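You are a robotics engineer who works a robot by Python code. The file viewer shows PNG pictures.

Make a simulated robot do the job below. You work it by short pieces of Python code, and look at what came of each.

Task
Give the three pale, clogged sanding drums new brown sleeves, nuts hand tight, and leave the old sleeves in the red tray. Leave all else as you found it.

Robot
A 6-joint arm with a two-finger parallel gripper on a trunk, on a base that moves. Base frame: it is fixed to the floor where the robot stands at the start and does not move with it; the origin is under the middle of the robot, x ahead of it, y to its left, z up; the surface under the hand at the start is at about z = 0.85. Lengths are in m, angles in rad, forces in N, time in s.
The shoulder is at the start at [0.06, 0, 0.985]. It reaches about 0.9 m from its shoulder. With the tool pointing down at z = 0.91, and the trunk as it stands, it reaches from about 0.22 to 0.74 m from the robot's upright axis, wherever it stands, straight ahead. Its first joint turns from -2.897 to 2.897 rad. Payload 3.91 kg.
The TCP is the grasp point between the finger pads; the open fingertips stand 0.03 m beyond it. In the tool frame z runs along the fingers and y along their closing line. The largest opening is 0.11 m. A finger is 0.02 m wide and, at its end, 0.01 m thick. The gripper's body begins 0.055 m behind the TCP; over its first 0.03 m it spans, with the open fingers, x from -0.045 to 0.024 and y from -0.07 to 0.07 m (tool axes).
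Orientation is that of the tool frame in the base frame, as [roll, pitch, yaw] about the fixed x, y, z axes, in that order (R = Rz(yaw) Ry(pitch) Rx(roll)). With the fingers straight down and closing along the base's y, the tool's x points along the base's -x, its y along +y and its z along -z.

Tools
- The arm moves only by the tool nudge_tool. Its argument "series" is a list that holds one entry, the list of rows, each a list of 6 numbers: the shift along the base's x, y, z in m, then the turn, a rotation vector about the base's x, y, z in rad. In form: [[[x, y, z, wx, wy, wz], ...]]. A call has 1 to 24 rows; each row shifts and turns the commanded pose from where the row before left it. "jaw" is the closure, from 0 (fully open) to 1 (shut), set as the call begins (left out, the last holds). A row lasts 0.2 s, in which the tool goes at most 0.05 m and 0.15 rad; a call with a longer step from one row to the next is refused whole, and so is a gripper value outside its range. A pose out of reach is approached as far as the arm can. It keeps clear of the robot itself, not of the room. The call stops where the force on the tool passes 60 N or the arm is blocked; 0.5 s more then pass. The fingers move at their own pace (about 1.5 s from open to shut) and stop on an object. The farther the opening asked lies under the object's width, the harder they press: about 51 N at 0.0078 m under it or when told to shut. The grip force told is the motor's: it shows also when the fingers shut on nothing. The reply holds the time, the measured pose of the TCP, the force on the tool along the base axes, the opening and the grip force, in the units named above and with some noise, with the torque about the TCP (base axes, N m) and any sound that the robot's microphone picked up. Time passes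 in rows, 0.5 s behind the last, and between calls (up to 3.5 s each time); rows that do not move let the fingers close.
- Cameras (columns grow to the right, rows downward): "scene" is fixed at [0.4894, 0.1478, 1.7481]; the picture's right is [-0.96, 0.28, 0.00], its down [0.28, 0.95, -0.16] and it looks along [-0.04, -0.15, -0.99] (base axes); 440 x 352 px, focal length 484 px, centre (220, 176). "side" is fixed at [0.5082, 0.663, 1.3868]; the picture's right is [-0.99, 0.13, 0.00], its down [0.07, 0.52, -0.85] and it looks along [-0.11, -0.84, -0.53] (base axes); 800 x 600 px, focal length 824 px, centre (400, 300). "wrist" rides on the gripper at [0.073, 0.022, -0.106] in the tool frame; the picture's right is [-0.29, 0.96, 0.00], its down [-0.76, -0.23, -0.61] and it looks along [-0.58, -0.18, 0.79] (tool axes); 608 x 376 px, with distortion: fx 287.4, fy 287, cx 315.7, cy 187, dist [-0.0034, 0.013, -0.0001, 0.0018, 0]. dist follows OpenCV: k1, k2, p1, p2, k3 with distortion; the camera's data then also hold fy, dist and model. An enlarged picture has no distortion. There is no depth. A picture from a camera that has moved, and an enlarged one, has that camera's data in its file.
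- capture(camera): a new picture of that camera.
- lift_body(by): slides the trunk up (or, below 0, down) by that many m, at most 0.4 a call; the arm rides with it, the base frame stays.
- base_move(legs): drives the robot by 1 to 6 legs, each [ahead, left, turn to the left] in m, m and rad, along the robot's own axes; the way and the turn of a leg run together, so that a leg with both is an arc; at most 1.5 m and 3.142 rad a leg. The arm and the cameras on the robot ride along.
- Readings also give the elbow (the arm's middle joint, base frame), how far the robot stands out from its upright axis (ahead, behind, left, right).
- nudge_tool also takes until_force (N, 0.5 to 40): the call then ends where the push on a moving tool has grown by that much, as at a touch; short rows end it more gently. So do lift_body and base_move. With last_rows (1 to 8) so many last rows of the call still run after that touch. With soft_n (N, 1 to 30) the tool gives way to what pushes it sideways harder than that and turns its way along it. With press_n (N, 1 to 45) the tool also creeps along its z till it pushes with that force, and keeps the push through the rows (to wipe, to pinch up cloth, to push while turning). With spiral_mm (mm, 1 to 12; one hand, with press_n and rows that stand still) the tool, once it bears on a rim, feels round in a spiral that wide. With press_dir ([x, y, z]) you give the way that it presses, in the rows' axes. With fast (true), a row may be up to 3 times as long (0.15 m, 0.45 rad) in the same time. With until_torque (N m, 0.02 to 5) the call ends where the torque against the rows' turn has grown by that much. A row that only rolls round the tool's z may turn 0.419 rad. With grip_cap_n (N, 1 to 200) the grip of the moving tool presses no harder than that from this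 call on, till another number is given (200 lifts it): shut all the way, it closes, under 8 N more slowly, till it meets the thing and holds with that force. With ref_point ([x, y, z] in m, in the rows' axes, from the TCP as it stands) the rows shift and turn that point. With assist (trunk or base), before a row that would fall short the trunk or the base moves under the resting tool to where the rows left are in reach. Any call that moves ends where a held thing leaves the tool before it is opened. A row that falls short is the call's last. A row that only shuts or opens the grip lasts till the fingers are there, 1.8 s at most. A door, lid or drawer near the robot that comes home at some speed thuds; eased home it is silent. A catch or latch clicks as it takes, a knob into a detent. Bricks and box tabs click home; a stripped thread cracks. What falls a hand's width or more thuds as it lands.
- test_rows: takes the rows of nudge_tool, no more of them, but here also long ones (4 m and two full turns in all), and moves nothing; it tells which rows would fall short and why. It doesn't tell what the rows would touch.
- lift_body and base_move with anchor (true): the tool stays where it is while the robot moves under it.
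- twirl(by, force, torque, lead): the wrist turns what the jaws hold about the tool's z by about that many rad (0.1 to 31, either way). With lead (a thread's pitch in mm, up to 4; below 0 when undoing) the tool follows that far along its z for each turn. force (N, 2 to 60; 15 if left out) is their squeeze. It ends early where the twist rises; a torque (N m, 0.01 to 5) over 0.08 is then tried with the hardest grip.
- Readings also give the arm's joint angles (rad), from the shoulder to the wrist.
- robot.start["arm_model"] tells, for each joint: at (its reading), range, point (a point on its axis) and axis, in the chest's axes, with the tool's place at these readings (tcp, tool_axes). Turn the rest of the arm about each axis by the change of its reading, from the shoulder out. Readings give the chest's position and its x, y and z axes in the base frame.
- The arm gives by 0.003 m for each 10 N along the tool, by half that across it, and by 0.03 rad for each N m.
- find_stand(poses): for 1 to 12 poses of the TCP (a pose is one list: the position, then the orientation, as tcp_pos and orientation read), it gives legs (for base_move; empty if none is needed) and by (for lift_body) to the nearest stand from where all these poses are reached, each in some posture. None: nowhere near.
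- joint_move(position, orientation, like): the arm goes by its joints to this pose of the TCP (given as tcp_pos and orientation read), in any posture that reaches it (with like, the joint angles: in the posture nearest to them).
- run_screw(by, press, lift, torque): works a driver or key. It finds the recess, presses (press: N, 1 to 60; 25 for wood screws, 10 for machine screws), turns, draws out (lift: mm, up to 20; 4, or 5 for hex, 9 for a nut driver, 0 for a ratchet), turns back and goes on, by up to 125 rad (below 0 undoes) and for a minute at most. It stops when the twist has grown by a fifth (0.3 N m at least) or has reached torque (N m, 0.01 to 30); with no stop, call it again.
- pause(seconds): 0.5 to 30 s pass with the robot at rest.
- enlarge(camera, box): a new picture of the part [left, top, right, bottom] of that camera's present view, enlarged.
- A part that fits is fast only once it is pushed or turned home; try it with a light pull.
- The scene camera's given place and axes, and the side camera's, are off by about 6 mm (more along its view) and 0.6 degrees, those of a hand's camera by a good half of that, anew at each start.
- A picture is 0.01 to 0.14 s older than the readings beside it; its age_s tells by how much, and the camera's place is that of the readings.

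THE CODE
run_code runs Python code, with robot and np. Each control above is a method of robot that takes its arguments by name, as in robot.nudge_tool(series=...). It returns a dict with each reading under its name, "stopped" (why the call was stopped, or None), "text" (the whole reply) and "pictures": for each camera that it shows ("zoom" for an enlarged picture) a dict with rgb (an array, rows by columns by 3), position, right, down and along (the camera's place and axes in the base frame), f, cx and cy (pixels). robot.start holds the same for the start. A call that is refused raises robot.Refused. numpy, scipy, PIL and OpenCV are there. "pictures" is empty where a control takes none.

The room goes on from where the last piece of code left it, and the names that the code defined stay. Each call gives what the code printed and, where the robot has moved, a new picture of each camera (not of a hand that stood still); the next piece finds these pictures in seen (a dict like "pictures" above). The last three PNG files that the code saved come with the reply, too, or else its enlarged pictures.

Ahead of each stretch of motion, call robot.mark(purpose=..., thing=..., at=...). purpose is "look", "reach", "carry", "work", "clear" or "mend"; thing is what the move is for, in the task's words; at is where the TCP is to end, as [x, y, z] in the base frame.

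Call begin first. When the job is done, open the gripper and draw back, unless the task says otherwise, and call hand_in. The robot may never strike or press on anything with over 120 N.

Request:
begin()

```text
The code runs in /workdir/runs/start0.
t: 0.0
tcp_pos: [0.369, -0.1464, 1.084]
orientation: [-3.141, 0.002, 3.141]
wrist_force: [0.4, 0.1, -0.2]
moment: [-0.04, 0.0, -0.01]
opening: 0.1101
grasp_force: 0.0
joint angles: [0.443, 0.112, 0.0, 1.55, 0.0, 1.48, -0.443]
elbow: [0.0688, -0.005, 1.3507]
trunk travel left (down, up): [-0.425, 0.165]
robot x, y, heading: [-0.0027, 0.0038, 0.002]
stands out: [0.421, 0.296, 0.296, 0.296]
chest position: [0.0003, 0.0002, 0.9852]
chest axes: [[1.0, 0.0, -0.0002], [0.0, 1.0, -0.0002], [0.0002, 0.0002, 1.0]]
at 0 s; pictures: scene, wrist, side
```

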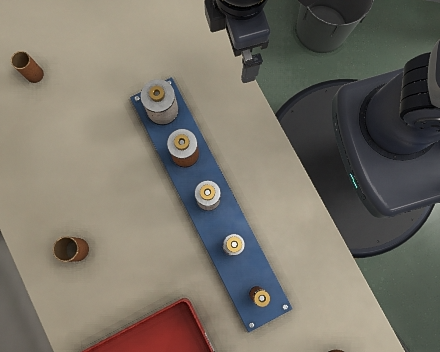

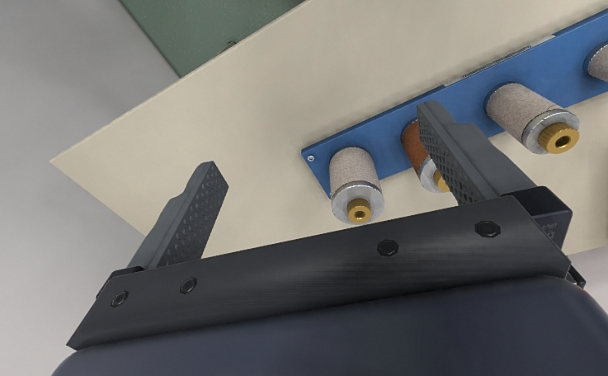

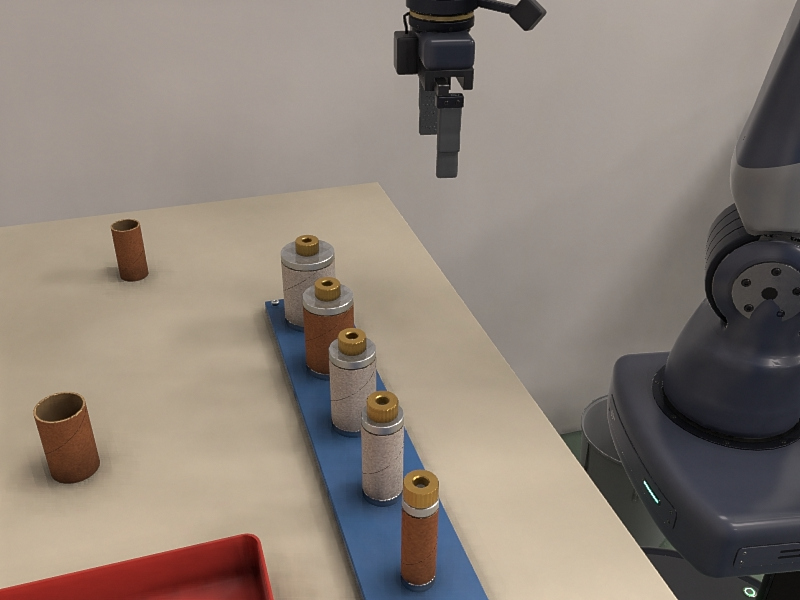

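```python
import numpy as np, json
from PIL import Image
print(robot.start.keys())
print(robot.start['arm_model'])
for k,v in robot.start['pictures'].items():
    print(k, {a:b for a,b in v.items() if a!='rgb'}, v['rgb'].shape)
r=robot.enlarge(camera='scene', box=[0,0,440,352])
print(r['text'])
z=r['pictures']['zoom']; print({a:b for a,b in z.items() if a!='rgb'}, z['rgb'].shape)
```

```text
dict_keys(['stopped', 'text', 't', 'tcp_pos', 'orientation', 'wrist_force', 'moment', 'opening', 'grasp_force', 'joint angles', 'elbow', 'trunk travel left (down, up)', 'robot x, y, heading', 'stands out', 'chest position', 'chest axes', 'pictures', 'arm_model'])
{'at': [0.44331, 0.11153, 0.0, 1.55073, 0.0, 1.47934, -0.44331], 'range': [[-2.86234, 2.86234], [-1.46608, 2.05949], [0.0, 0.0], [0.03491, 2.6529], [-2.86234, 2.86234], [-2.00713, 2.00713], [-3.00197, 3.00197]], 'point': [[0.0598, -0.0002, -0.1655], [0.0598, -0.0002, 0.0002], [0.0707, -0.0054, 0.1087], [0.0694, -0.0049, 0.3653], [0.1636, -0.0496, 0.3256], [0.3692, -0.1472, 0.3047], [0.3692, -0.1472, 0.2347]], 'axis': [[0.0002, 0.0002, -1.0], [0.429, 0.9033, 0.0003], [0.0, 0.0, 0.0], [0.429, 0.9033, 0.0003], [0.8996, -0.4272, -0.0912], [0.429, 0.9033, 0.0002], [0.0002, 0.0001, -1.0]], 'slides': [False, False, False, False, False, False, False], 'tcp': [0.3692, -0.1472, 0.0997], 'tool_axes': [[-1.0, 0.0, -0.0002], [0.0, 1.0, 0.0001], [0.0002, 0.0001, -1.0]]}
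scene {'position': array([0.4894, 0.1478, 1.7481]), 'right': array([-0.959 ,  0.2833,  0.    ]), 'down': array([ 0.2797,  0.9469, -0.1588]), 'along': array([-0.045 , -0.1523, -0.9873]), 'f': 483.6, 'cx': 220.0, 'cy': 176.0, 'age_s': 0.025} (352, 440, 3)
wrist {'position': array([ 0.2965, -0.1251,  1.1896]), 'right': array([ 2.912e-01,  9.567e-01, -8.000e-04]), 'down': array([ 0.7603, -0.2309,  0.6072]), 'along': array([ 0.5807, -0.1774, -0.7945]), 'f': 287.4, 'cx': 315.7, 'cy': 187.0, 'fy': 287.0, 'dist': array([-0.0034,  0.013 , -0.0001,  0.0018,  0.    ]), 'model': 'radial', 'age_s': 0.031} (376, 608, 3)
side {'position': array([0.5082, 0.663 , 1.3868]), 'right': array([-0.9918,  0.128 ,  0.    ]), 'down': array([ 0.0676,  0.5235, -0.8493]), 'along': array([-0.1087, -0.8424, -0.5278]), 'f': 824.2, 'cx': 400.0, 'cy': 300.0, 'age_s': 0.024} (600, 800, 3)
1.00 times; it has an f, cx and cy of its own
{'position': array([0.4894, 0.1478, 1.7481]), 'right': array([-0.959 ,  0.2833,  0.    ]), 'down': array([ 0.2797,  0.9469, -0.1588]), 'along': array([-0.045 , -0.1523, -0.9873]), 'f': 483.6, 'cx': 220.0, 'cy': 176.0, 'age_s': 0.025} (352, 440, 3)
at 0 s; pictures: 002_zoom.png
```

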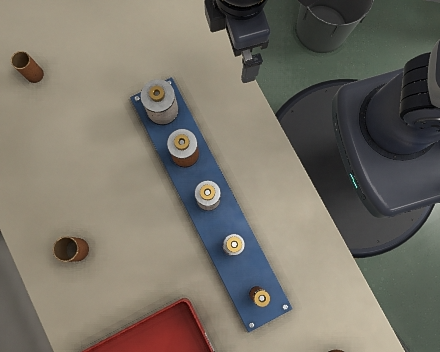

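```python
Z={}
def enl(cam,box,name=None):
    r=robot.enlarge(camera=cam, box=box)
    z=r['pictures']['zoom']
    if name: Z[name]=z
    print(r['text'], z['rgb'].shape, z['f'], z['cx'], z['cy'])
    return z
enl('scene',[110,60,240,164],'s1');enl('scene',[160,160,290,264],'s2');enl('scene',[220,248,350,352],'s3')
```

```text
3.38 times; it has an f, cx and cy of its own (352, 440, 3) 1636.7 372.3 392.6
3.38 times; it has an f, cx and cy of its own (352, 440, 3) 1636.7 203.1 54.2
3.38 times; it has an f, cx and cy of its own (352, 440, 3) 1636.7 0.0 -243.7
at 0 s; pictures: 003_zoom.png, 004_zoom.png, 005_zoom.png
```

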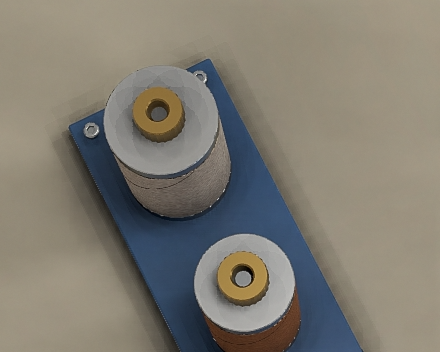

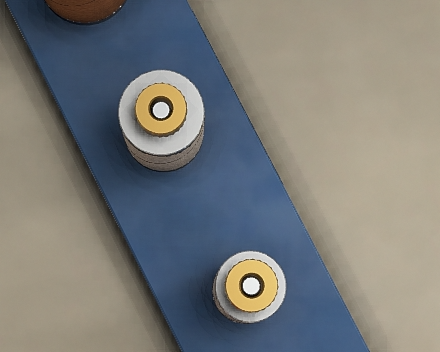

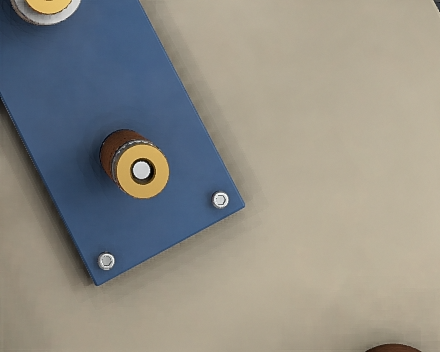

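```python
enl('side',[230,220,430,370],'d1');enl('side',[280,310,480,460],'d2');enl('side',[270,400,536,600],'d3')
```

```text
4.00 times; it has an f, cx and cy of its own (600, 800, 3) 3297.0 680.0 320.0
4.00 times; it has an f, cx and cy of its own (600, 800, 3) 3297.0 480.0 -40.0
3.00 times; it has an f, cx and cy of its own (600, 800, 3) 2472.7 391.0 -300.0
at 0 s; pictures: 006_zoom.png, 007_zoom.png, 008_zoom.png
```

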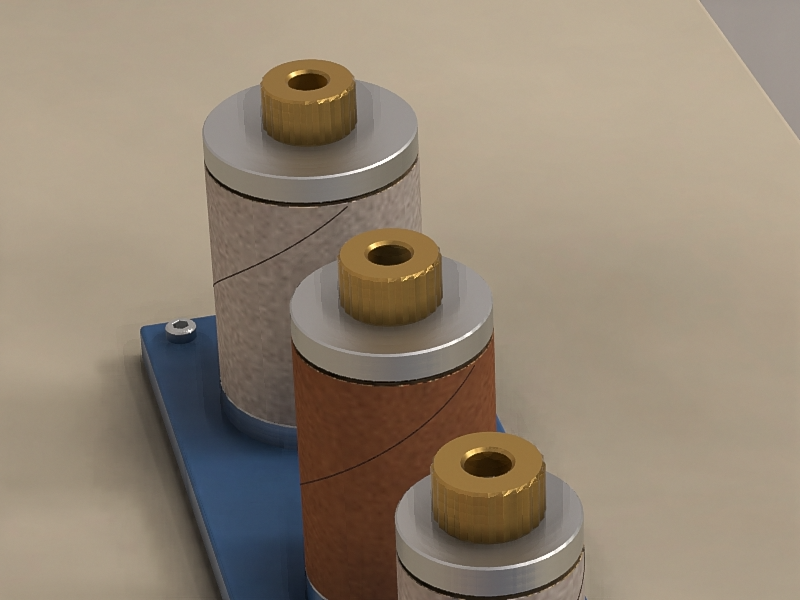

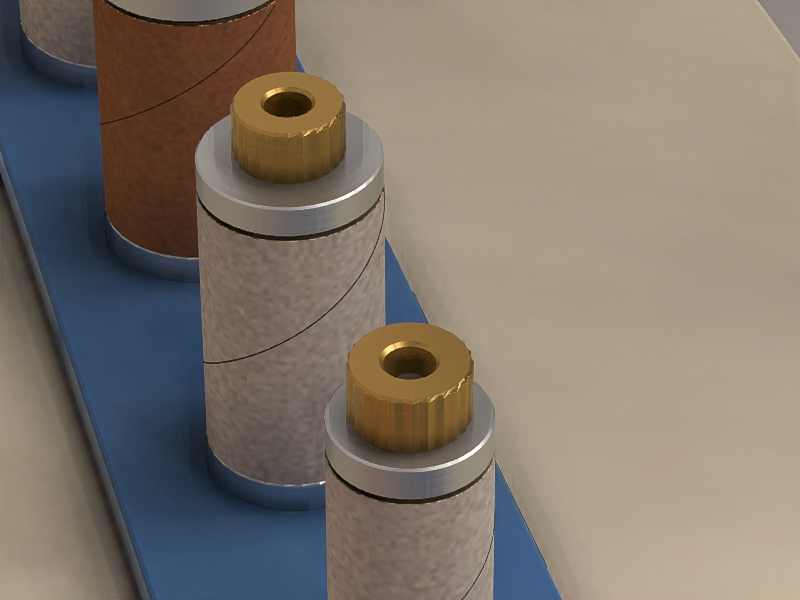

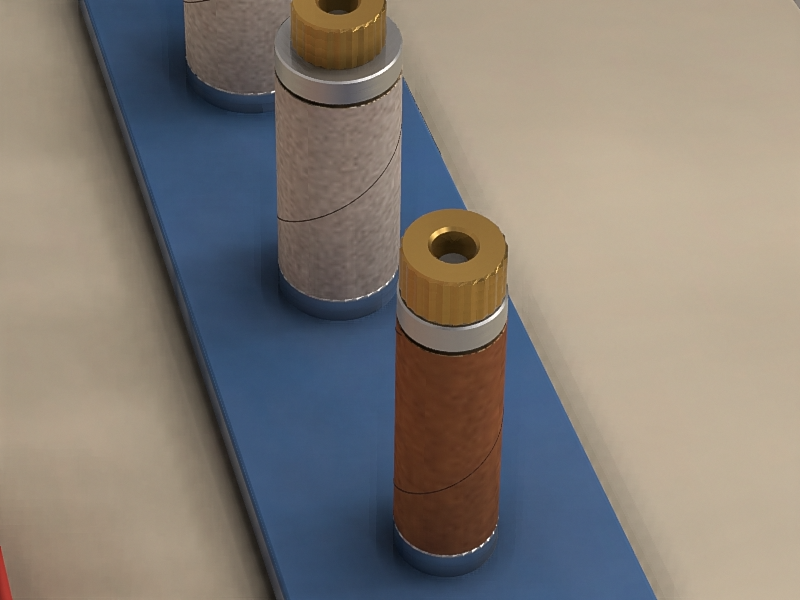

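```python
enl('side',[60,190,200,295],'n1');enl('side',[0,375,160,495],'n2');enl('scene',[0,30,80,94],'n1s')
```

```text
5.71 times; it has an f, cx and cy of its own (600, 800, 3) 4710.0 1942.9 628.6
5.00 times; it has an f, cx and cy of its own (600, 800, 3) 4121.2 2000.0 -375.0
5.50 times; it has an f, cx and cy of its own (352, 440, 3) 2659.6 1210.0 803.0
at 0 s; pictures: 009_zoom.png, 010_zoom.png, 011_zoom.png
```

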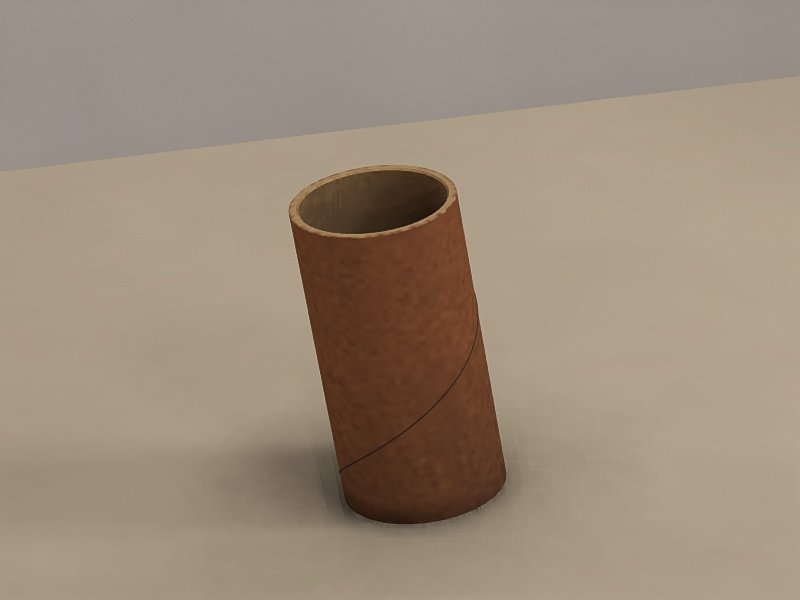

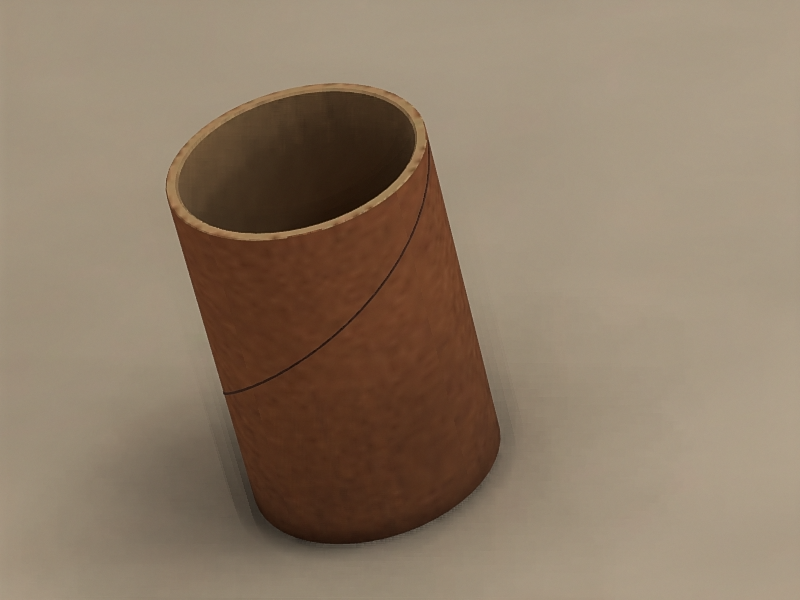

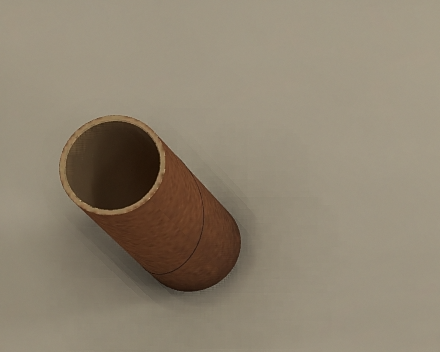

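```python
enl('scene',[35,220,110,280],'n2s');enl('scene',[70,232,220,352],'tray');enl('wrist',[280,0,608,230],'w0')
```

```text
5.87 times; it has an f, cx and cy of its own (352, 440, 3) 2836.9 1085.3 -258.1
2.93 times; it has an f, cx and cy of its own (352, 440, 3) 1418.4 440.0 -164.3
1.64 times; it has an f, cx and cy of its own (378, 608, 3) 471.5 97.3 306.8
at 0 s; pictures: 012_zoom.png, 013_zoom.png, 014_zoom.png
```

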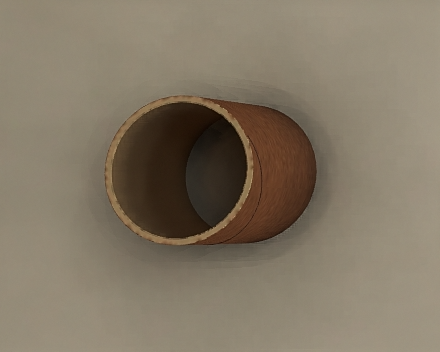

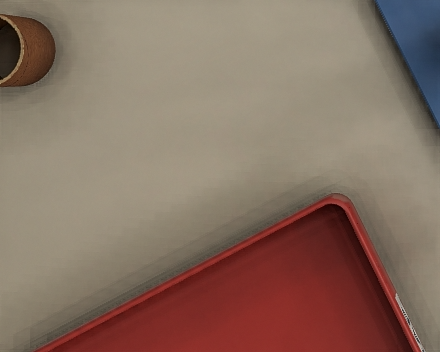

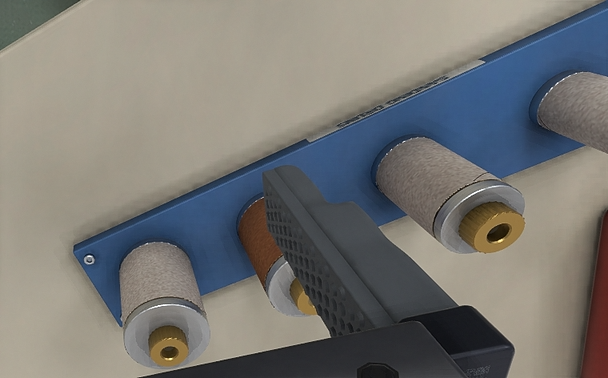

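```python
def ray(c,u,v):
    d=np.array(c['along'])+np.array(c['right'])*(u-c['cx'])/c['f']+np.array(c['down'])*(v-c['cy'])/c.get('fy',c['f'])
    return np.array(c['position']),d/np.linalg.norm(d)
def proj(c,P):
    P=np.atleast_2d(P)-np.array(c['position'])
    z=P@np.array(c['along'])
    return np.stack([c['cx']+c['f']*(P@np.array(c['right']))/z, c['cy']+c.get('fy',c['f'])*(P@np.array(c['down']))/z],1)
def tri(obs):
    A=np.zeros((3,3));b=np.zeros(3);R=[]
    for c,u,v in obs:
        o,d=ray(c,u,v);M=np.eye(3)-np.outer(d,d);A+=M;b+=M@o;R.append((o,M))
    p=np.linalg.solve(A,b)
    return p,[round(float(np.linalg.norm(M@(p-o))*1000),1) for o,M in R]
def onz(c,u,v,z):
    o,d=ray(c,u,v);return o+d*(z-o[2])/d[2]
np.set_printoptions(precision=4,suppress=True,linewidth=160)
O={'nut1':[('s1',157.5,111),('d1',308,80),('w0',169,352)],
'nut2':[('s1',242,275),('d1',389.5,253)],
'nut3':[('s2',161,108),('d2',288,102),('w0',498,233)],
'nut4':[('s2',251.5,286),('d2',409.5,360)],
'nut5':[('s3',143,171),('d3',454,243)],
'screw':[('s1',91.5,130),('d1',181,325)],
'N1':[('n1s',112.5,165),('n1',373.5,201)],
'N2':[('n2s',179,170),('n2',297,162)]}
for k,o in O.items():
    print(k,*tri([(Z[n],u,v) for n,u,v in o]))
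    if len(o)==3:
        print('  ',*tri([(Z[n],u,v) for n,u,v in o[:2]]))
        print('  ',*tri([(Z[n],u,v) for n,u,v in o[1:]]))
        print('  ',*tri([(Z[n],u,v) for n,u,v in o[::2]]))
print(Z['w0'].keys())
```

```text
nut1 [ 0.5107 -0.1409  0.9662] [5.6, 4.4, 1.9]
   [ 0.5113 -0.1376  0.9702] [4.6, 4.6]
   [ 0.5066 -0.1414  0.9679] [0.0, 0.0]
   [ 0.5163 -0.1422  0.9577] [0.1, 0.1]
nut2 [ 0.494  -0.0461  0.9681] [4.4, 4.4]
nut3 [0.4764 0.0456 0.9647] [4.3, 4.1, 0.8]
   [0.4765 0.0469 0.9666] [4.1, 4.1]
   [0.4734 0.0441 0.9655] [1.4, 1.4]
   [0.4797 0.0467 0.9609] [1.2, 1.2]
nut4 [0.4592 0.1405 0.9652] [4.0, 4.0]
nut5 [0.4414 0.234  0.9637] [3.8, 3.8]
screw [ 0.5529 -0.1729  0.8734] [4.4, 4.4]
N1 [ 0.7295 -0.2788  0.9323] [3.6, 3.6]
N2 [0.7339 0.0664 0.9266] [2.1, 2.1]
dict_keys(['position', 'right', 'down', 'along', 'f', 'cx', 'cy', 'age_s', 'rgb'])
at 0 s; pictures: none, as the robot has not moved
```

```python
z=enl('wrist',[440,25,570,105],'lab')
Image.fromarray(z['rgb']).rotate(200,resample=Image.BICUBIC).resize((1216,750)).save('lab.png')
z=enl('wrist',[480,70,608,160],'w3');Image.fromarray(z['rgb']).save('w3.png')
z=enl('side',[340,385,440,460],'d4');Image.fromarray(z['rgb']).save('d4.png')
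```

```text
4.70 times; it has an f, cx and cy of its own (378, 608, 3) 1351.0 -577.6 759.7
4.19 times; it has an f, cx and cy of its own (378, 608, 3) 1204.9 -642.2 489.3
8.00 times; it has an f, cx and cy of its own (600, 800, 3) 6593.9 480.0 -680.0
at 0 s; pictures: lab.png, w3.png, d4.png
```

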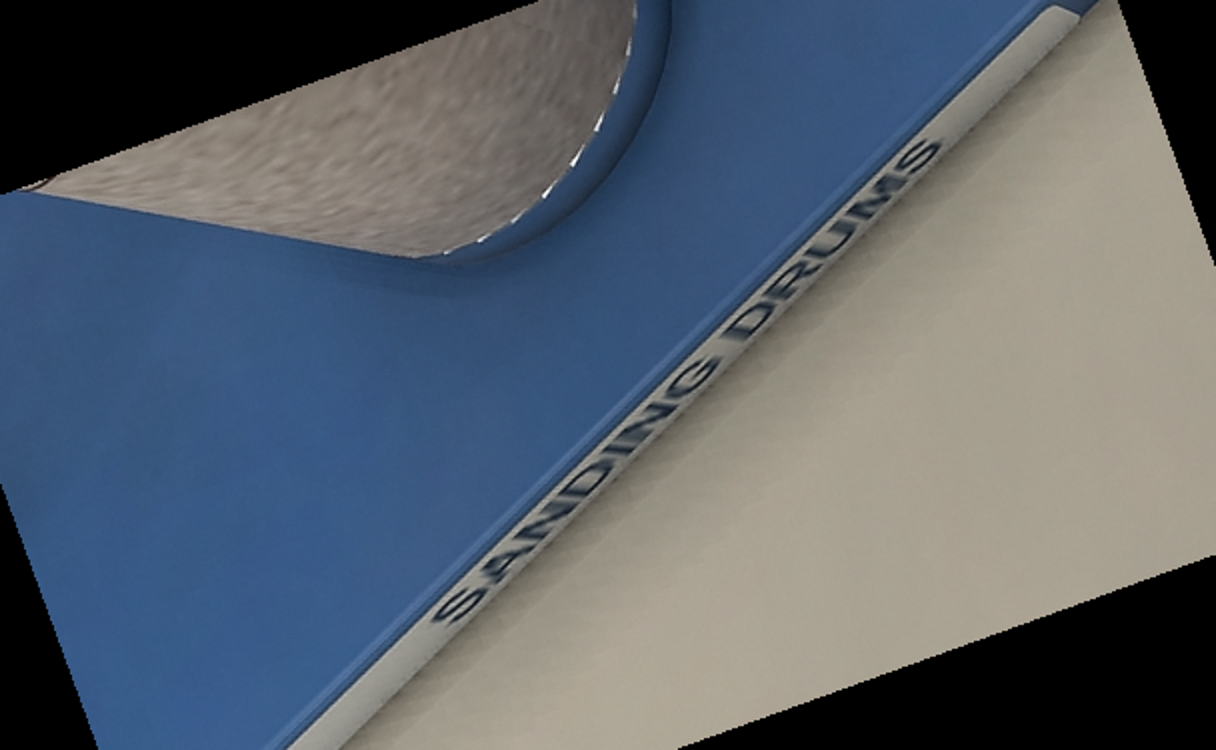

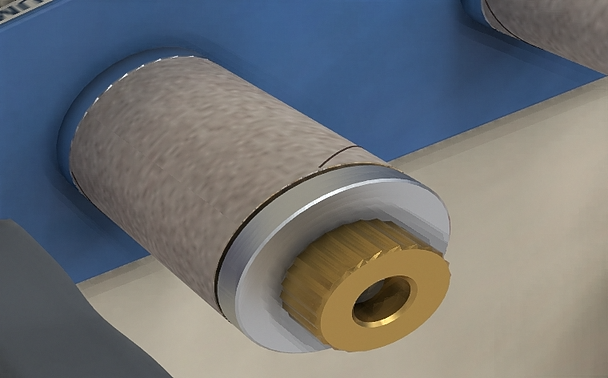

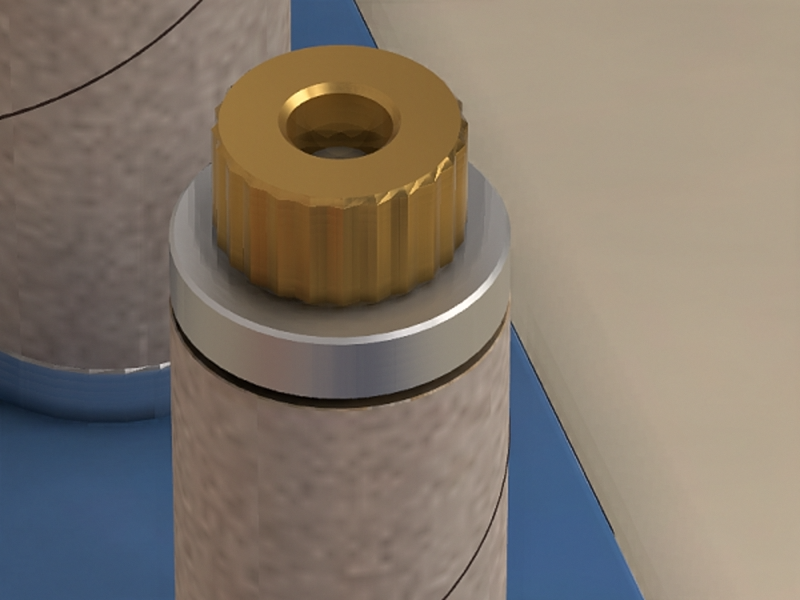

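```python
enl('side',[380,70,540,190],'f_side');enl('scene',[200,20,290,92],'f_scene');enl('wrist',[110,140,290,280],'f_wl')
```

```text
5.00 times; it has an f, cx and cy of its own (600, 800, 3) 4121.2 100.0 1150.0
4.89 times; it has an f, cx and cy of its own (352, 440, 3) 2364.1 97.8 762.7
2.69 times; it has an f, cx and cy of its own (378, 608, 3) 772.8 615.6 126.6
at 0 s; pictures: 018_zoom.png, 019_zoom.png, 020_zoom.png
```

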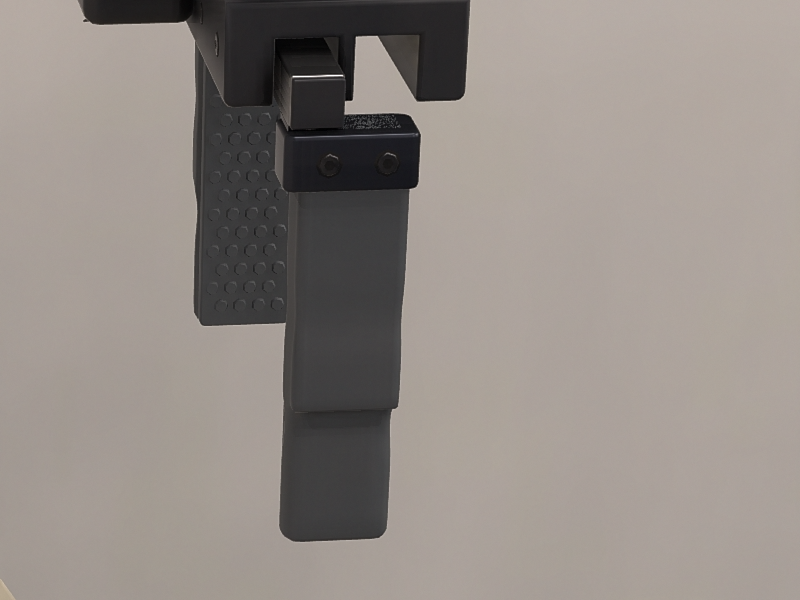

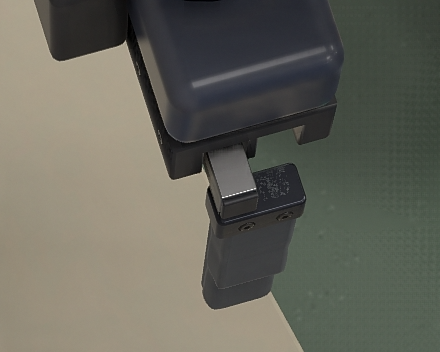

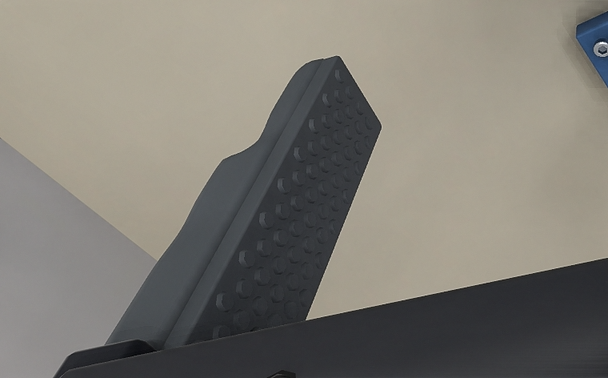

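```python
enl('wrist',[390,85,560,225],'f_wr')
S=robot.start['pictures']
for u,v in [(258,82),(408,351),(337,351)]:
    print('scene',u,v,onz(S['scene'],u,v,0.85), onz(S['scene'],u,v,0.925))
for u,v in [(378,182),(678,599),(0,226),(255,535),(0,590),(273,599)]:
    print('side',u,v,onz(S['side'],u,v,0.85))
for u,v in [(50,161),(300,2),(125,260)]:
    print('wrist',u,v,onz(S['wrist'],u,v,0.85))
for u,v in [(0,233),(52,351),(186,298),(85,351),(213,351)]:
    print('scene',u,v,onz(S['scene'],u,v,0.85), onz(S['scene'],u,v,0.88))
print(tri([(S['scene'],186,298),(S['side'],255,535)]))
print(tri([(S['scene'],353,181),(S['side'],652,492)]))
```

```text
2.70 times; it has an f, cx and cy of its own (378, 608, 3) 774.6 -122.3 274.9
scene 258 82 [ 0.3253 -0.1471  0.85  ] [ 0.339  -0.1225  0.925 ]
scene 408 351 [0.2172 0.4061 0.85  ] [0.24   0.3845 0.925 ]
scene 337 351 [0.3383 0.3704 0.85  ] [0.3509 0.3518 0.925 ]
side 378 182 [ 0.3867 -0.5538  0.85  ]
side 678 599 [0.2393 0.2717 0.85  ]
side 0 226 [ 0.944  -0.4682  0.85  ]
side 255 535 [0.5675 0.1641 0.85  ]
side 0 590 [0.7656 0.1952 0.85  ]
side 273 599 [0.5523 0.2313 0.85  ]
wrist 50 161 [ 0.3936 -0.5416  0.85  ]
wrist 300 2 [ 0.3179 -0.1482  0.85  ]
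wrist 125 260 [ 0.605  -0.5876  0.85  ]
scene 0 233 [ 0.8681 -0.0036  0.85  ] [0.8555 0.0015 0.88  ]
scene 52 351 [0.8241 0.2268 0.85  ] [0.8129 0.2242 0.88  ]
scene 186 298 [0.5707 0.2061 0.85  ] [0.568  0.2041 0.88  ]
scene 85 351 [0.7679 0.2434 0.85  ] [0.7586 0.2403 0.88  ]
scene 213 351 [0.5497 0.3079 0.85  ] [0.5476 0.3026 0.88  ]
(array([0.5648, 0.2033, 0.8923]), [2.0, 2.0])
(array([0.1802, 0.0857, 0.7719]), [7.2, 7.2])
at 0 s; pictures: 021_zoom.png
```

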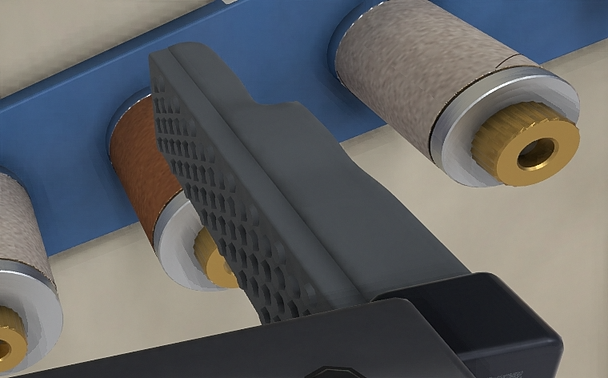

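```python
from scipy.spatial.transform import Rotation as Rot
import cv2
def pose(r):
    return np.array(r['tcp_pos'],float), Rot.from_euler('xyz',r['orientation']).as_matrix()
p0,R0=pose(robot.start)
print(robot.start['tcp_pos'],robot.start['orientation'])
def fingerpts(op):
    return np.array([[sx*0.01,sy*op/2,z] for sy in(-1,1) for z in (0.03,-0.02) for sx in(-1,1)])
for n in ['f_wl','f_wr','f_side','f_scene']:
    print(n); print(proj(Z[n],p0+fingerpts(0.11)@R0.T).round(1))
print(proj(Z['f_side'],p0+np.array([[-.01,.065,.03],[.01,.065,.03]])@R0.T))
print(proj(Z['f_scene'],p0+np.array([[-.01,.065,.03],[.01,.065,.03]])@R0.T))
c=S['wrist']
print(R0.T@(c['position']-p0), R0.T@c['right'],R0.T@c['down'],R0.T@c['along'])
```

```text
[0.369, -0.1464, 1.084] [-3.141, 0.002, 3.141]
f_wl
[[ 392.3  117.8]
 [ 347.4   42.4]
 [ 323.4  295.9]
 [ 256.5  212.6]
 [ 906.6  -14.4]
 [ 898.5 -111.5]
 [1011.6  147.4]
 [1012.6   30.1]]
f_wr
[[-346.1  266. ]
 [-391.2  190.5]
 [-415.2  444.6]
 [-482.2  361.1]
 [ 169.4  133.5]
 [ 161.2   36.3]
 [ 274.6  295.7]
 [ 275.6  178.2]]
f_side
[[178.4 347.8]
 [267.1 343.9]
 [181.2 127.8]
 [272.5 124.2]
 [257.2 545.7]
 [355.6 540.7]
 [263.  306.7]
 [364.6 302.2]]
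f_scene
[[ 119.8  -36.6]
 [ 180.7  -53.3]
 [ 121.7 -120.5]
 [ 186.9 -138.3]
 [ 221.5  284. ]
 [ 283.6  266.5]
 [ 230.8  221.4]
 [ 297.5  202.7]]
[[265.2752 565.8737]
 [364.6583 560.831 ]]
[[230.9395 313.868 ]
 [293.225  296.2918]]
[ 0.0723  0.0212 -0.1058] [-0.2906  0.9569  0.0008] [-0.7616 -0.2308 -0.6055] [-0.5792 -0.1766  0.7958]
at 0 s; pictures: none, as the robot has not moved
```

```python
from scipy.optimize import least_squares
from scipy import ndimage as ndi
def zoom_at(cam,P,half,c=None):
    "enlarge round 3D point P; half = half-width in px of the full picture"
    c=c or robot.capture(camera=cam)['pictures'][cam]
    H,W=c['rgb'].shape[:2]
    u,v=proj(c,P)[0]; hh=half*H/W
    u=np.clip(u,half,W-half); v=np.clip(v,hh,H-hh)
    r=robot.enlarge(camera=cam,box=[int(round(u-half)),int(round(v-hh)),int(round(u+half)),int(round(v+hh))])
    z=r['pictures']['zoom']; z['cam']=cam
    return z
def brass(rgb):
    a=cv2.GaussianBlur(rgb.astype(np.float32),(0,0),1.0)
    return (a[...,1]-a[...,2])/(a[...,1]+a[...,2]+10)
def blob_contour(score,thr,seed):
    m=ndi.binary_fill_holes(ndi.binary_opening(score>thr,iterations=2))
    L,n=ndi.label(m)
    idx=np.argwhere(L>0); k=np.argmin(((idx[:,::-1]-seed)**2).sum(1)); m=L==L[tuple(idx[k])]
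    big=cv2.resize(cv2.GaussianBlur(m.astype(np.float32),(0,0),1.0),None,fx=4,fy=4,interpolation=cv2.INTER_LINEAR)>0.5
    cs,_=cv2.findContours(big.astype(np.uint8),cv2.RETR_EXTERNAL,cv2.CHAIN_APPROX_NONE)
    c=max(cs,key=len)[:,0,:].astype(float)
    c=(c+0.5)/4
    return c[::max(1,len(c)//150)]
nut0=np.array([[0.5107,-0.1409,0.96],[0.494,-0.0461,0.96],[0.4764,0.0456,0.96],[0.4592,0.1405,0.96],[0.4414,0.234,0.96]])
NZ={}
tiles=[]
for cam,half,ids in [('scene',36,range(5)),('side',66,range(5)),('wrist',50,[0,2])]:
    for i in ids:
        z=zoom_at(cam,nut0[i],half,S[cam]); 
        seed=proj(z,nut0[i])[0]
        z['cont']=blob_contour(brass(z['rgb']),0.2,seed)
        NZ[cam,i]=z
        im=z['rgb'].copy()
        for u,v in z['cont']: cv2.circle(im,(int(u),int(v)),1,(255,0,255),-1)
        u,v=z['cont'].mean(0).astype(int)
        im=cv2.copyMakeBorder(im,150,150,150,150,cv2.BORDER_CONSTANT)
        tiles.append(im[v:v+300,u:u+300])
Image.fromarray(np.vstack([np.hstack(tiles[i:i+4]) for i in (0,4,8)])).save('t.png')
```

```text
at 0 s; pictures: t.png
```

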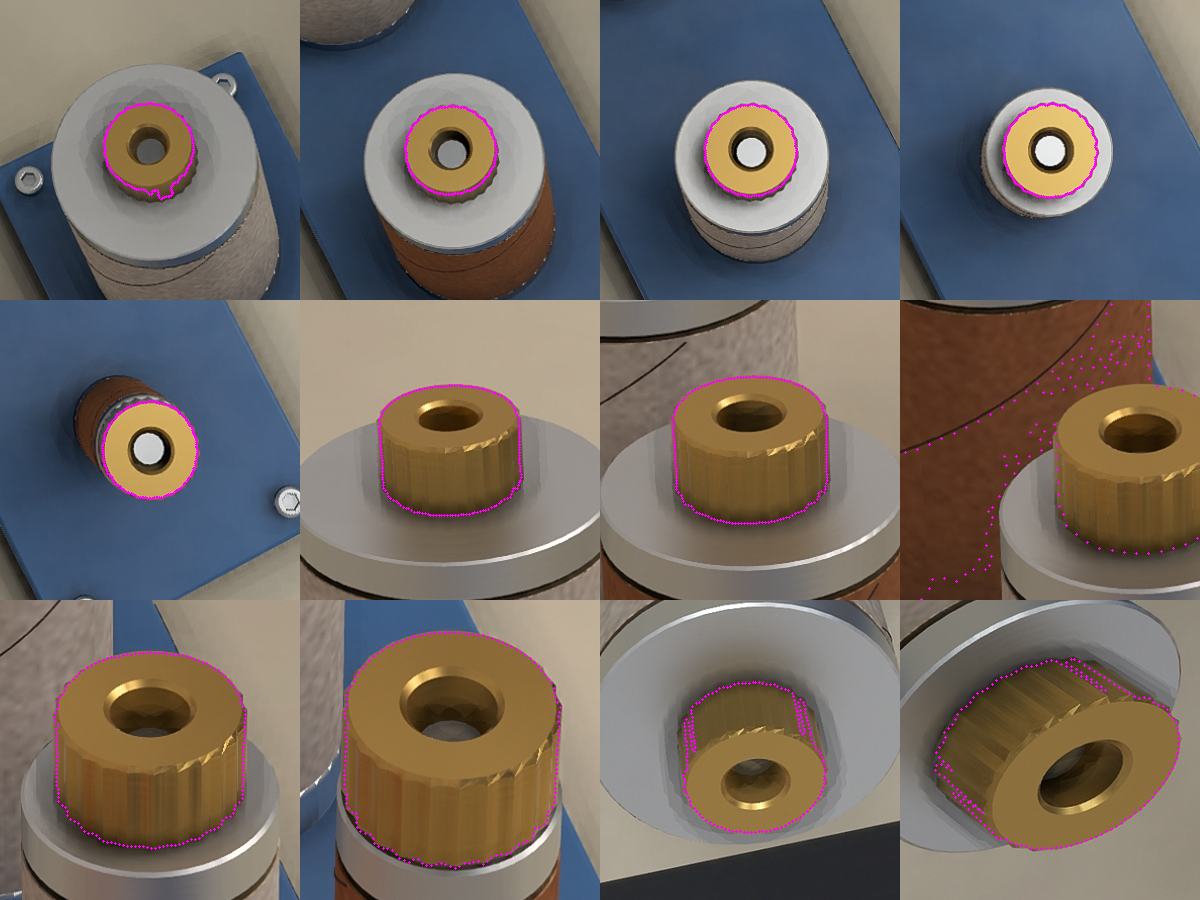

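```python
def samp(rgb,uv,sig=0.7):
    a=cv2.GaussianBlur(rgb.astype(np.float32),(0,0),sig)
    return np.stack([ndi.map_coordinates(a[...,k],[uv[...,1]-0.5,uv[...,0]-0.5],order=1,mode='nearest') for k in range(3)],-1)
def circfit(xy,r=None):
    c0=xy.mean(0); r0=np.linalg.norm(xy-c0,axis=1).mean()
    f=(lambda p:(np.linalg.norm(xy-p[:2],axis=1)-(p[2] if r is None else r))*1000)
    s=least_squares(f,[*c0,r0],loss='cauchy',f_scale=0.12,x_scale=0.001)
    return s.x[:2],(s.x[2] if r is None else r),np.median(np.abs(s.fun))
def hole(z,C,rout=0.0085,rin=0.003,thr=9,it=3):
    C=np.array(C,float)
    for _ in range(it):
        th=np.linspace(0,2*np.pi,72,endpoint=False); rr=np.linspace(rout,rin,120)
        P=C+np.stack([np.outer(np.cos(th),rr),np.outer(np.sin(th),rr),np.zeros((72,120))],-1)
        uv=proj(z,P.reshape(-1,3)).reshape(72,120,2); I=samp(z['rgb'],uv)
        ref=np.median(I[:,:15].reshape(-1,3),0); D=np.linalg.norm(I-ref,axis=2)
        pts=[]
        for k in range(72):
            if D[k,:8].max()>2*thr: continue
            j=np.argmax(D[k]>2*thr)
            if j==0: continue
            pk=D[k,j:j+10].max(); j2=np.argmax(D[k]>max(thr,0.5*pk))
            pts.append(P[k,j2,:2])
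        pts=np.array(pts); c,r,e=circfit(pts); C[:2]=c
    return C,r,e,pts
def draw_circ(im,z,C,r,col=(255,0,255),n=60):
    th=np.linspace(0,2*np.pi,n,endpoint=False)
    for u,v in proj(z,np.array(C)+r*np.stack([np.cos(th),np.sin(th),0*th],1)):
        if 0<=u<im.shape[1] and 0<=v<im.shape[0]: im[int(v),int(u)]=col; 
    return im
seeds={}
for k,o in O.items():
    if k.startswith('nut'):
        for n,u,v in o:
            cam={'s':'scene','d':'side','w':'wrist'}[n[0]]
            seeds[cam,int(k[3])-1]=onz(Z[n],u,v,0.965)
tiles=[];HC={}
for k,z in NZ.items():
    C,r,e,pts=hole(z,seeds[k]); HC[k]=C
    print(k,C,round(r*1000,2),round(e,3),len(pts))
    im=draw_circ(z['rgb'].copy(),z,C,r)
    u,v=proj(z,C)[0].astype(int)
    im=cv2.copyMakeBorder(im,75,75,75,75,cv2.BORDER_CONSTANT)
    tiles.append(cv2.resize(im[v:v+150,u:u+150],None,fx=2,fy=2,interpolation=cv2.INTER_NEAREST))
Image.fromarray(np.vstack([np.hstack(tiles[i:i+4]) for i in (0,4,8)])).save('t.png')
```

```text
('scene', 0) [ 0.516  -0.1401  0.965 ] 6.1 0.0 72
('scene', 1) [ 0.4984 -0.0468  0.965 ] 6.12 0.022 72
('scene', 2) [0.4807 0.0466 0.965 ] 6.13 0.016 72
('scene', 3) [0.4631 0.1401 0.965 ] 6.13 0.013 72
('scene', 4) [0.4454 0.2336 0.965 ] 6.12 0.02 72
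('side', 0) [ 0.5067 -0.1469  0.965 ] 6.2 0.061 72
('side', 1) [ 0.4895 -0.051   0.965 ] 6.23 0.052 72
('side', 2) [0.4723 0.0448 0.965 ] 6.22 0.026 72
('side', 3) [0.4551 0.1405 0.965 ] 6.22 0.03 72
('side', 4) [0.4379 0.236  0.965 ] 6.2 0.036 72
('wrist', 0) [ 0.5102 -0.1416  0.965 ] 6.06 0.035 72
('wrist', 2) [0.4758 0.0449 0.965 ] 6.07 0.029 72
at 0 s; pictures: t.png
```

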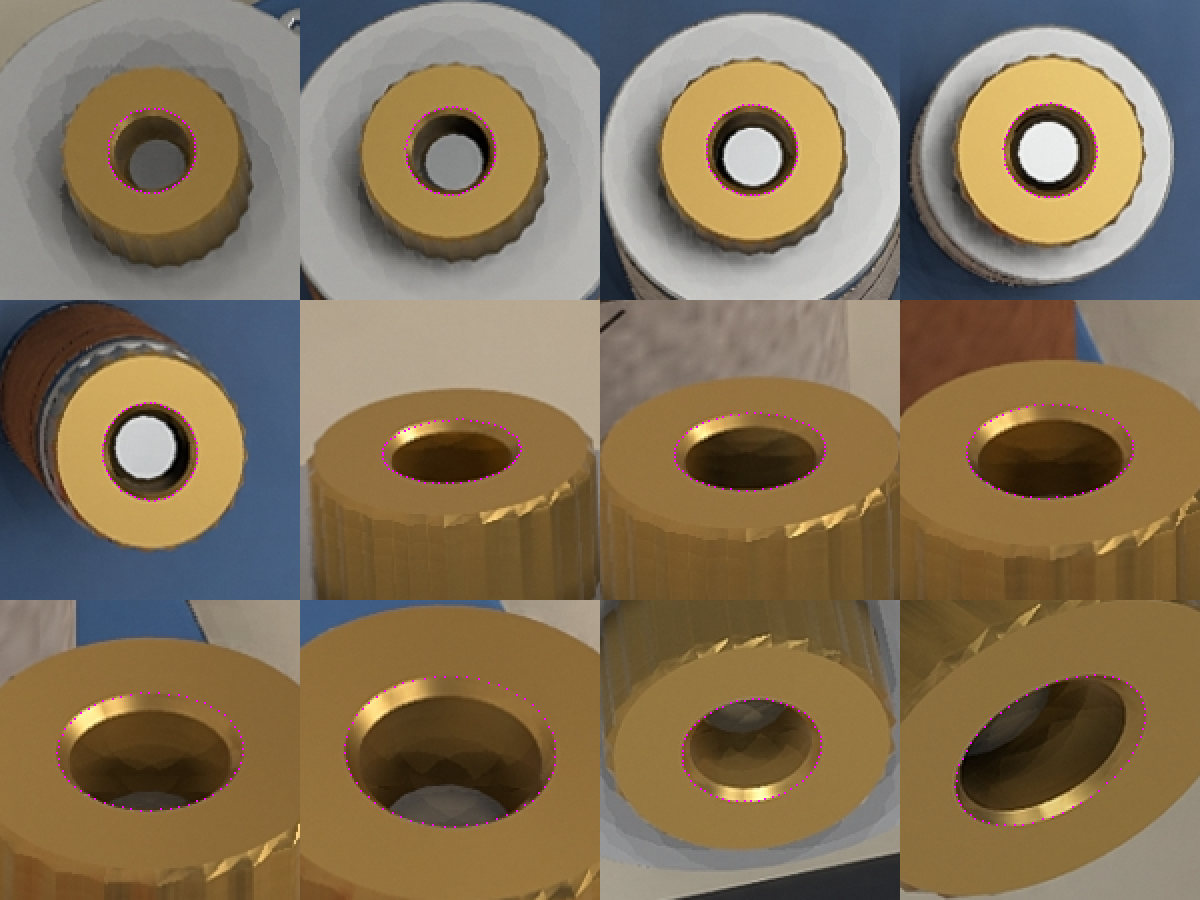

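```python
zl=zoom_at('wrist',p0+R0@[0,-0.055,0.024],45,S['wrist']); zr=zoom_at('wrist',p0+R0@[0,0.055,0.024],45,S['wrist'])
Image.fromarray(np.vstack([zl['rgb'],zr['rgb']])).resize((1216,1512),Image.BICUBIC).save('t.png')
print(zl['rgb'].shape,zr['rgb'].shape)
z=enl('scene',[310,310,362,352],'n3s');Image.fromarray(z['rgb']).save('t2.png')
def ori(yaw=0,tilt=0):
    "tool down, turned by yaw about the vertical; tilt>0 leans the tip outward (wrist nearer to the robot)"
    return (Rot.from_euler('z',yaw)*Rot.from_euler('y',-tilt)*Rot.from_matrix(np.diag([-1.,1,-1])))
for P,yw,tl in [([0.729,-0.279,0.94],-0.36,0),([0.729,-0.279,0.94],-0.36,0.2),([0.729,-0.279,0.94],-0.36,0.3),([0.734,0.066,0.94],0.1,0),([0.734,0.066,0.99],0.1,0),([0.734,0.066,0.94],0.1,0.1)]:
    w=(ori(yw,tl)*Rot.from_matrix(R0).inv()).as_rotvec()
    r=robot.test_rows(series=[[[*(np.array(P)-p0),*w]]]); print(P,tl,r['text'])
```

```text
(378, 608, 3) (378, 608, 3)
8.38 times; it has an f, cx and cy of its own (352, 440, 3) 4052.7 -752.2 -1123.0
[0.729, -0.279, 0.94] 0 would fall short: row 1 (row 1: joint 3 at its end (1 is at the shoulder); short by 0.052 m and 0.035 rad; no clear posture reaches the last pose from here; it does with the base 0.1 m ahead and 0.0 to the left and the trunk moved by 0.15; it does with the tool turned by [-0.192, -0.489, 0.0] rad about the base axes; with assist the robot looks for a place from which the rows are in reach)
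[0.729, -0.279, 0.94] 0.2 would fall short: row 1 (row 1: joint 3 at its end (1 is at the shoulder); short by 0.005 m and 0.0 rad; the last pose is in reach with the trunk moved by 0.05 m; with assist the robot looks for a place from which the rows are in reach)
[0.729, -0.279, 0.94] 0.3 every row is in reach
[0.734, 0.066, 0.94] 0 every row is in reach
[0.734, 0.066, 0.99] 0 would fall short: row 1 (row 1: joint 3 at its end (1 is at the shoulder); short by 0.013 m and 0.0 rad; the last pose is in reach with the trunk moved by 0.05 m; with assist the robot looks for a place from which the rows are in reach)
[0.734, 0.066, 0.94] 0.1 every row is in reach
at 0 s; pictures: scene, wrist, side, t.png, t2.png
```

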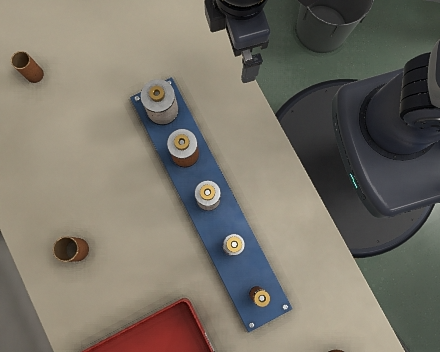

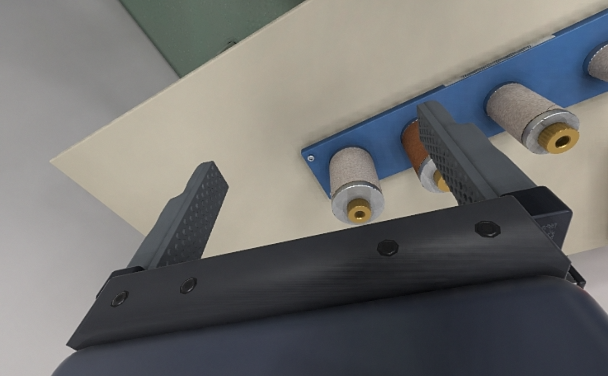

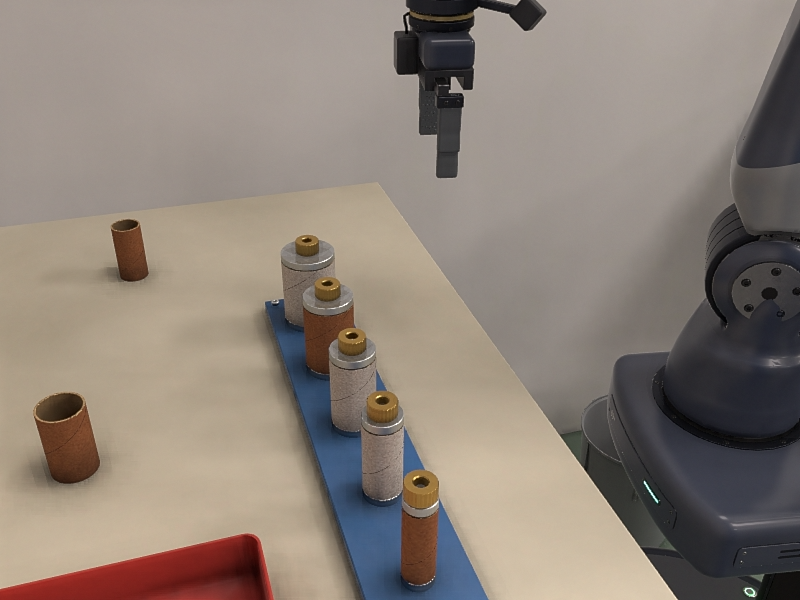

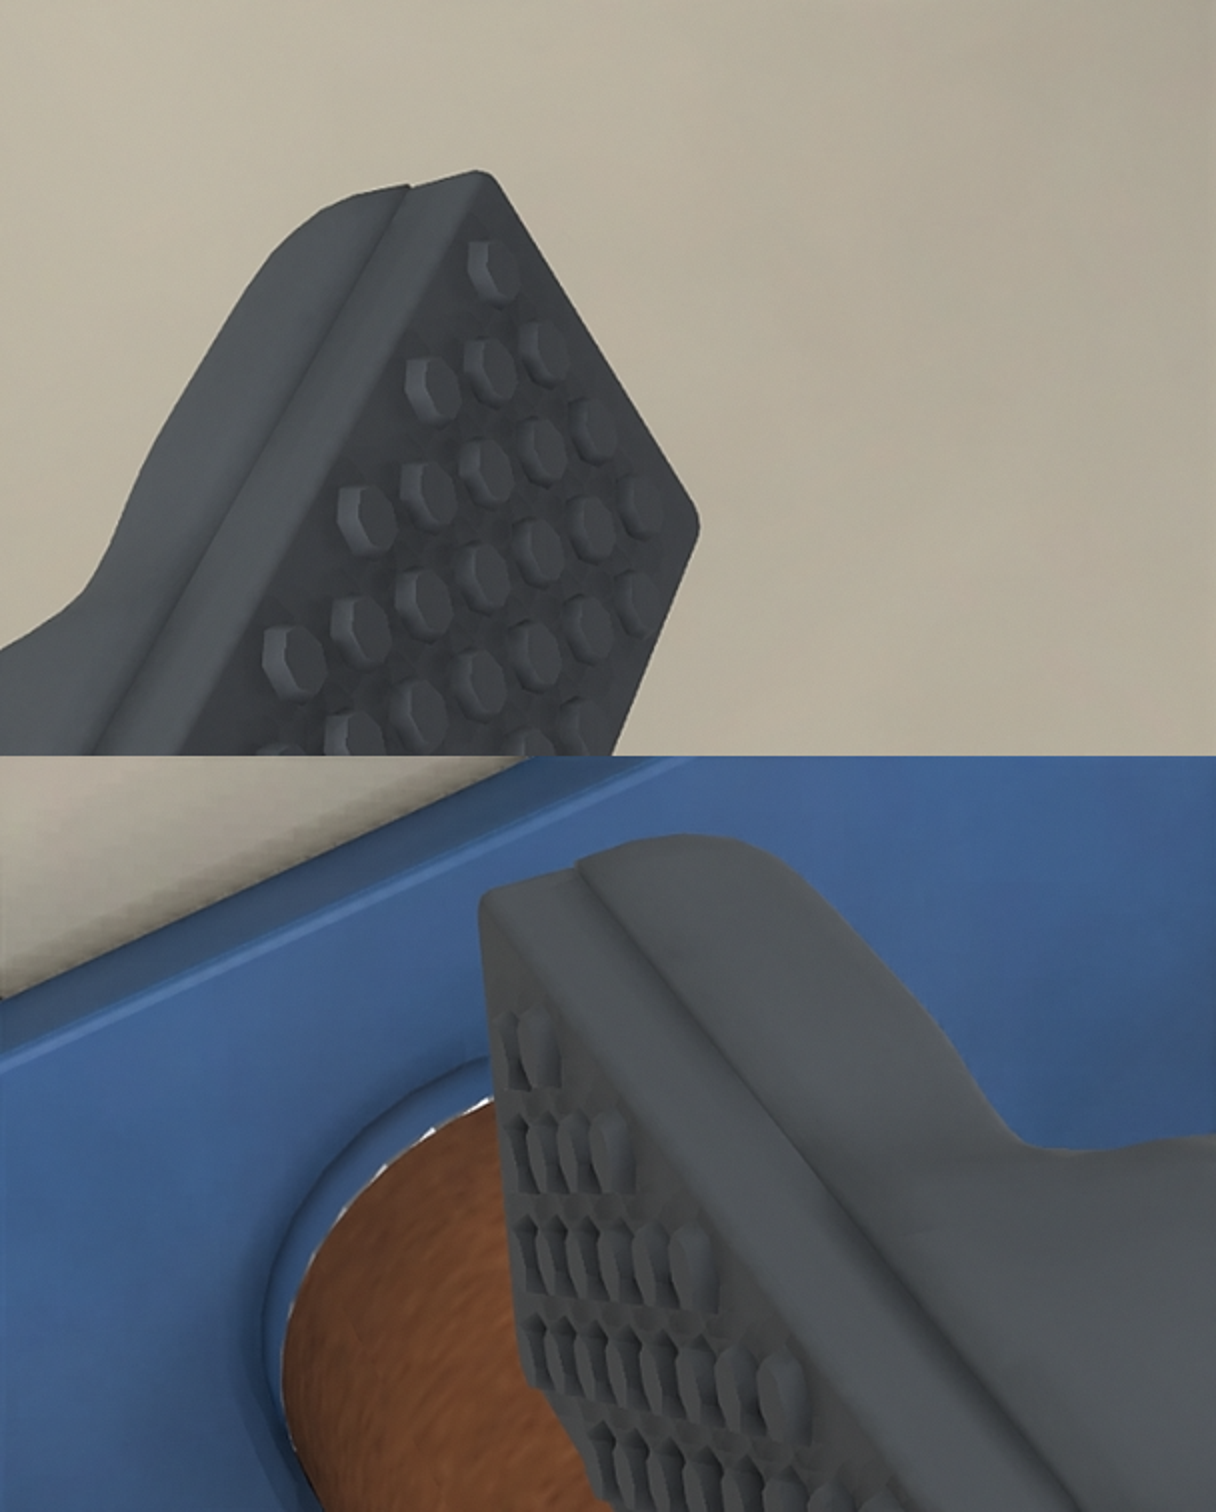

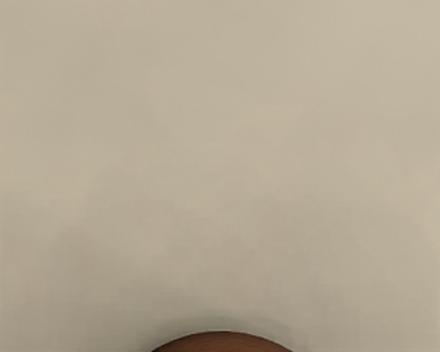

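```python
for i in range(5):
    r=robot.capture(camera='wrist'); c=r['pictures']['wrist']
    print(r.keys() if i==0 else '', c['position'],c['right'],c['along'])
print(zl['position'],zl['along'],zr['position'],NZ['wrist',0]['position'])
for i in range(3):
    r=robot.test_rows(series=[[[0,0,0,0,0,0]]]); print(r)
```

```text
dict_keys(['stopped', 'text', 'taken', 'pictures']) [ 0.2965 -0.1251  1.1896] [ 0.2912  0.9567 -0.0008] [ 0.5807 -0.1774 -0.7945]
 [ 0.2965 -0.1251  1.1896] [ 0.2912  0.9567 -0.0008] [ 0.5807 -0.1774 -0.7945]
 [ 0.2965 -0.1251  1.1896] [ 0.2912  0.9567 -0.0008] [ 0.5807 -0.1774 -0.7945]
 [ 0.2965 -0.1251  1.1896] [ 0.2912  0.9567 -0.0008] [ 0.5807 -0.1774 -0.7945]
 [ 0.2965 -0.1251  1.1896] [ 0.2912  0.9567 -0.0008] [ 0.5807 -0.1774 -0.7945]
[ 0.2965 -0.1251  1.1896] [ 0.5807 -0.1774 -0.7945] [ 0.2965 -0.1251  1.1896] [ 0.2965 -0.1251  1.1896]
{'stopped': None, 'text': 'every row is in reach', 'every row is in reach': '', 'pictures': {}}
{'stopped': None, 'text': 'every row is in reach', 'every row is in reach': '', 'pictures': {}}
{'stopped': None, 'text': 'every row is in reach', 'every row is in reach': '', 'pictures': {}}
at 0 s; pictures: scene, wrist, side
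```

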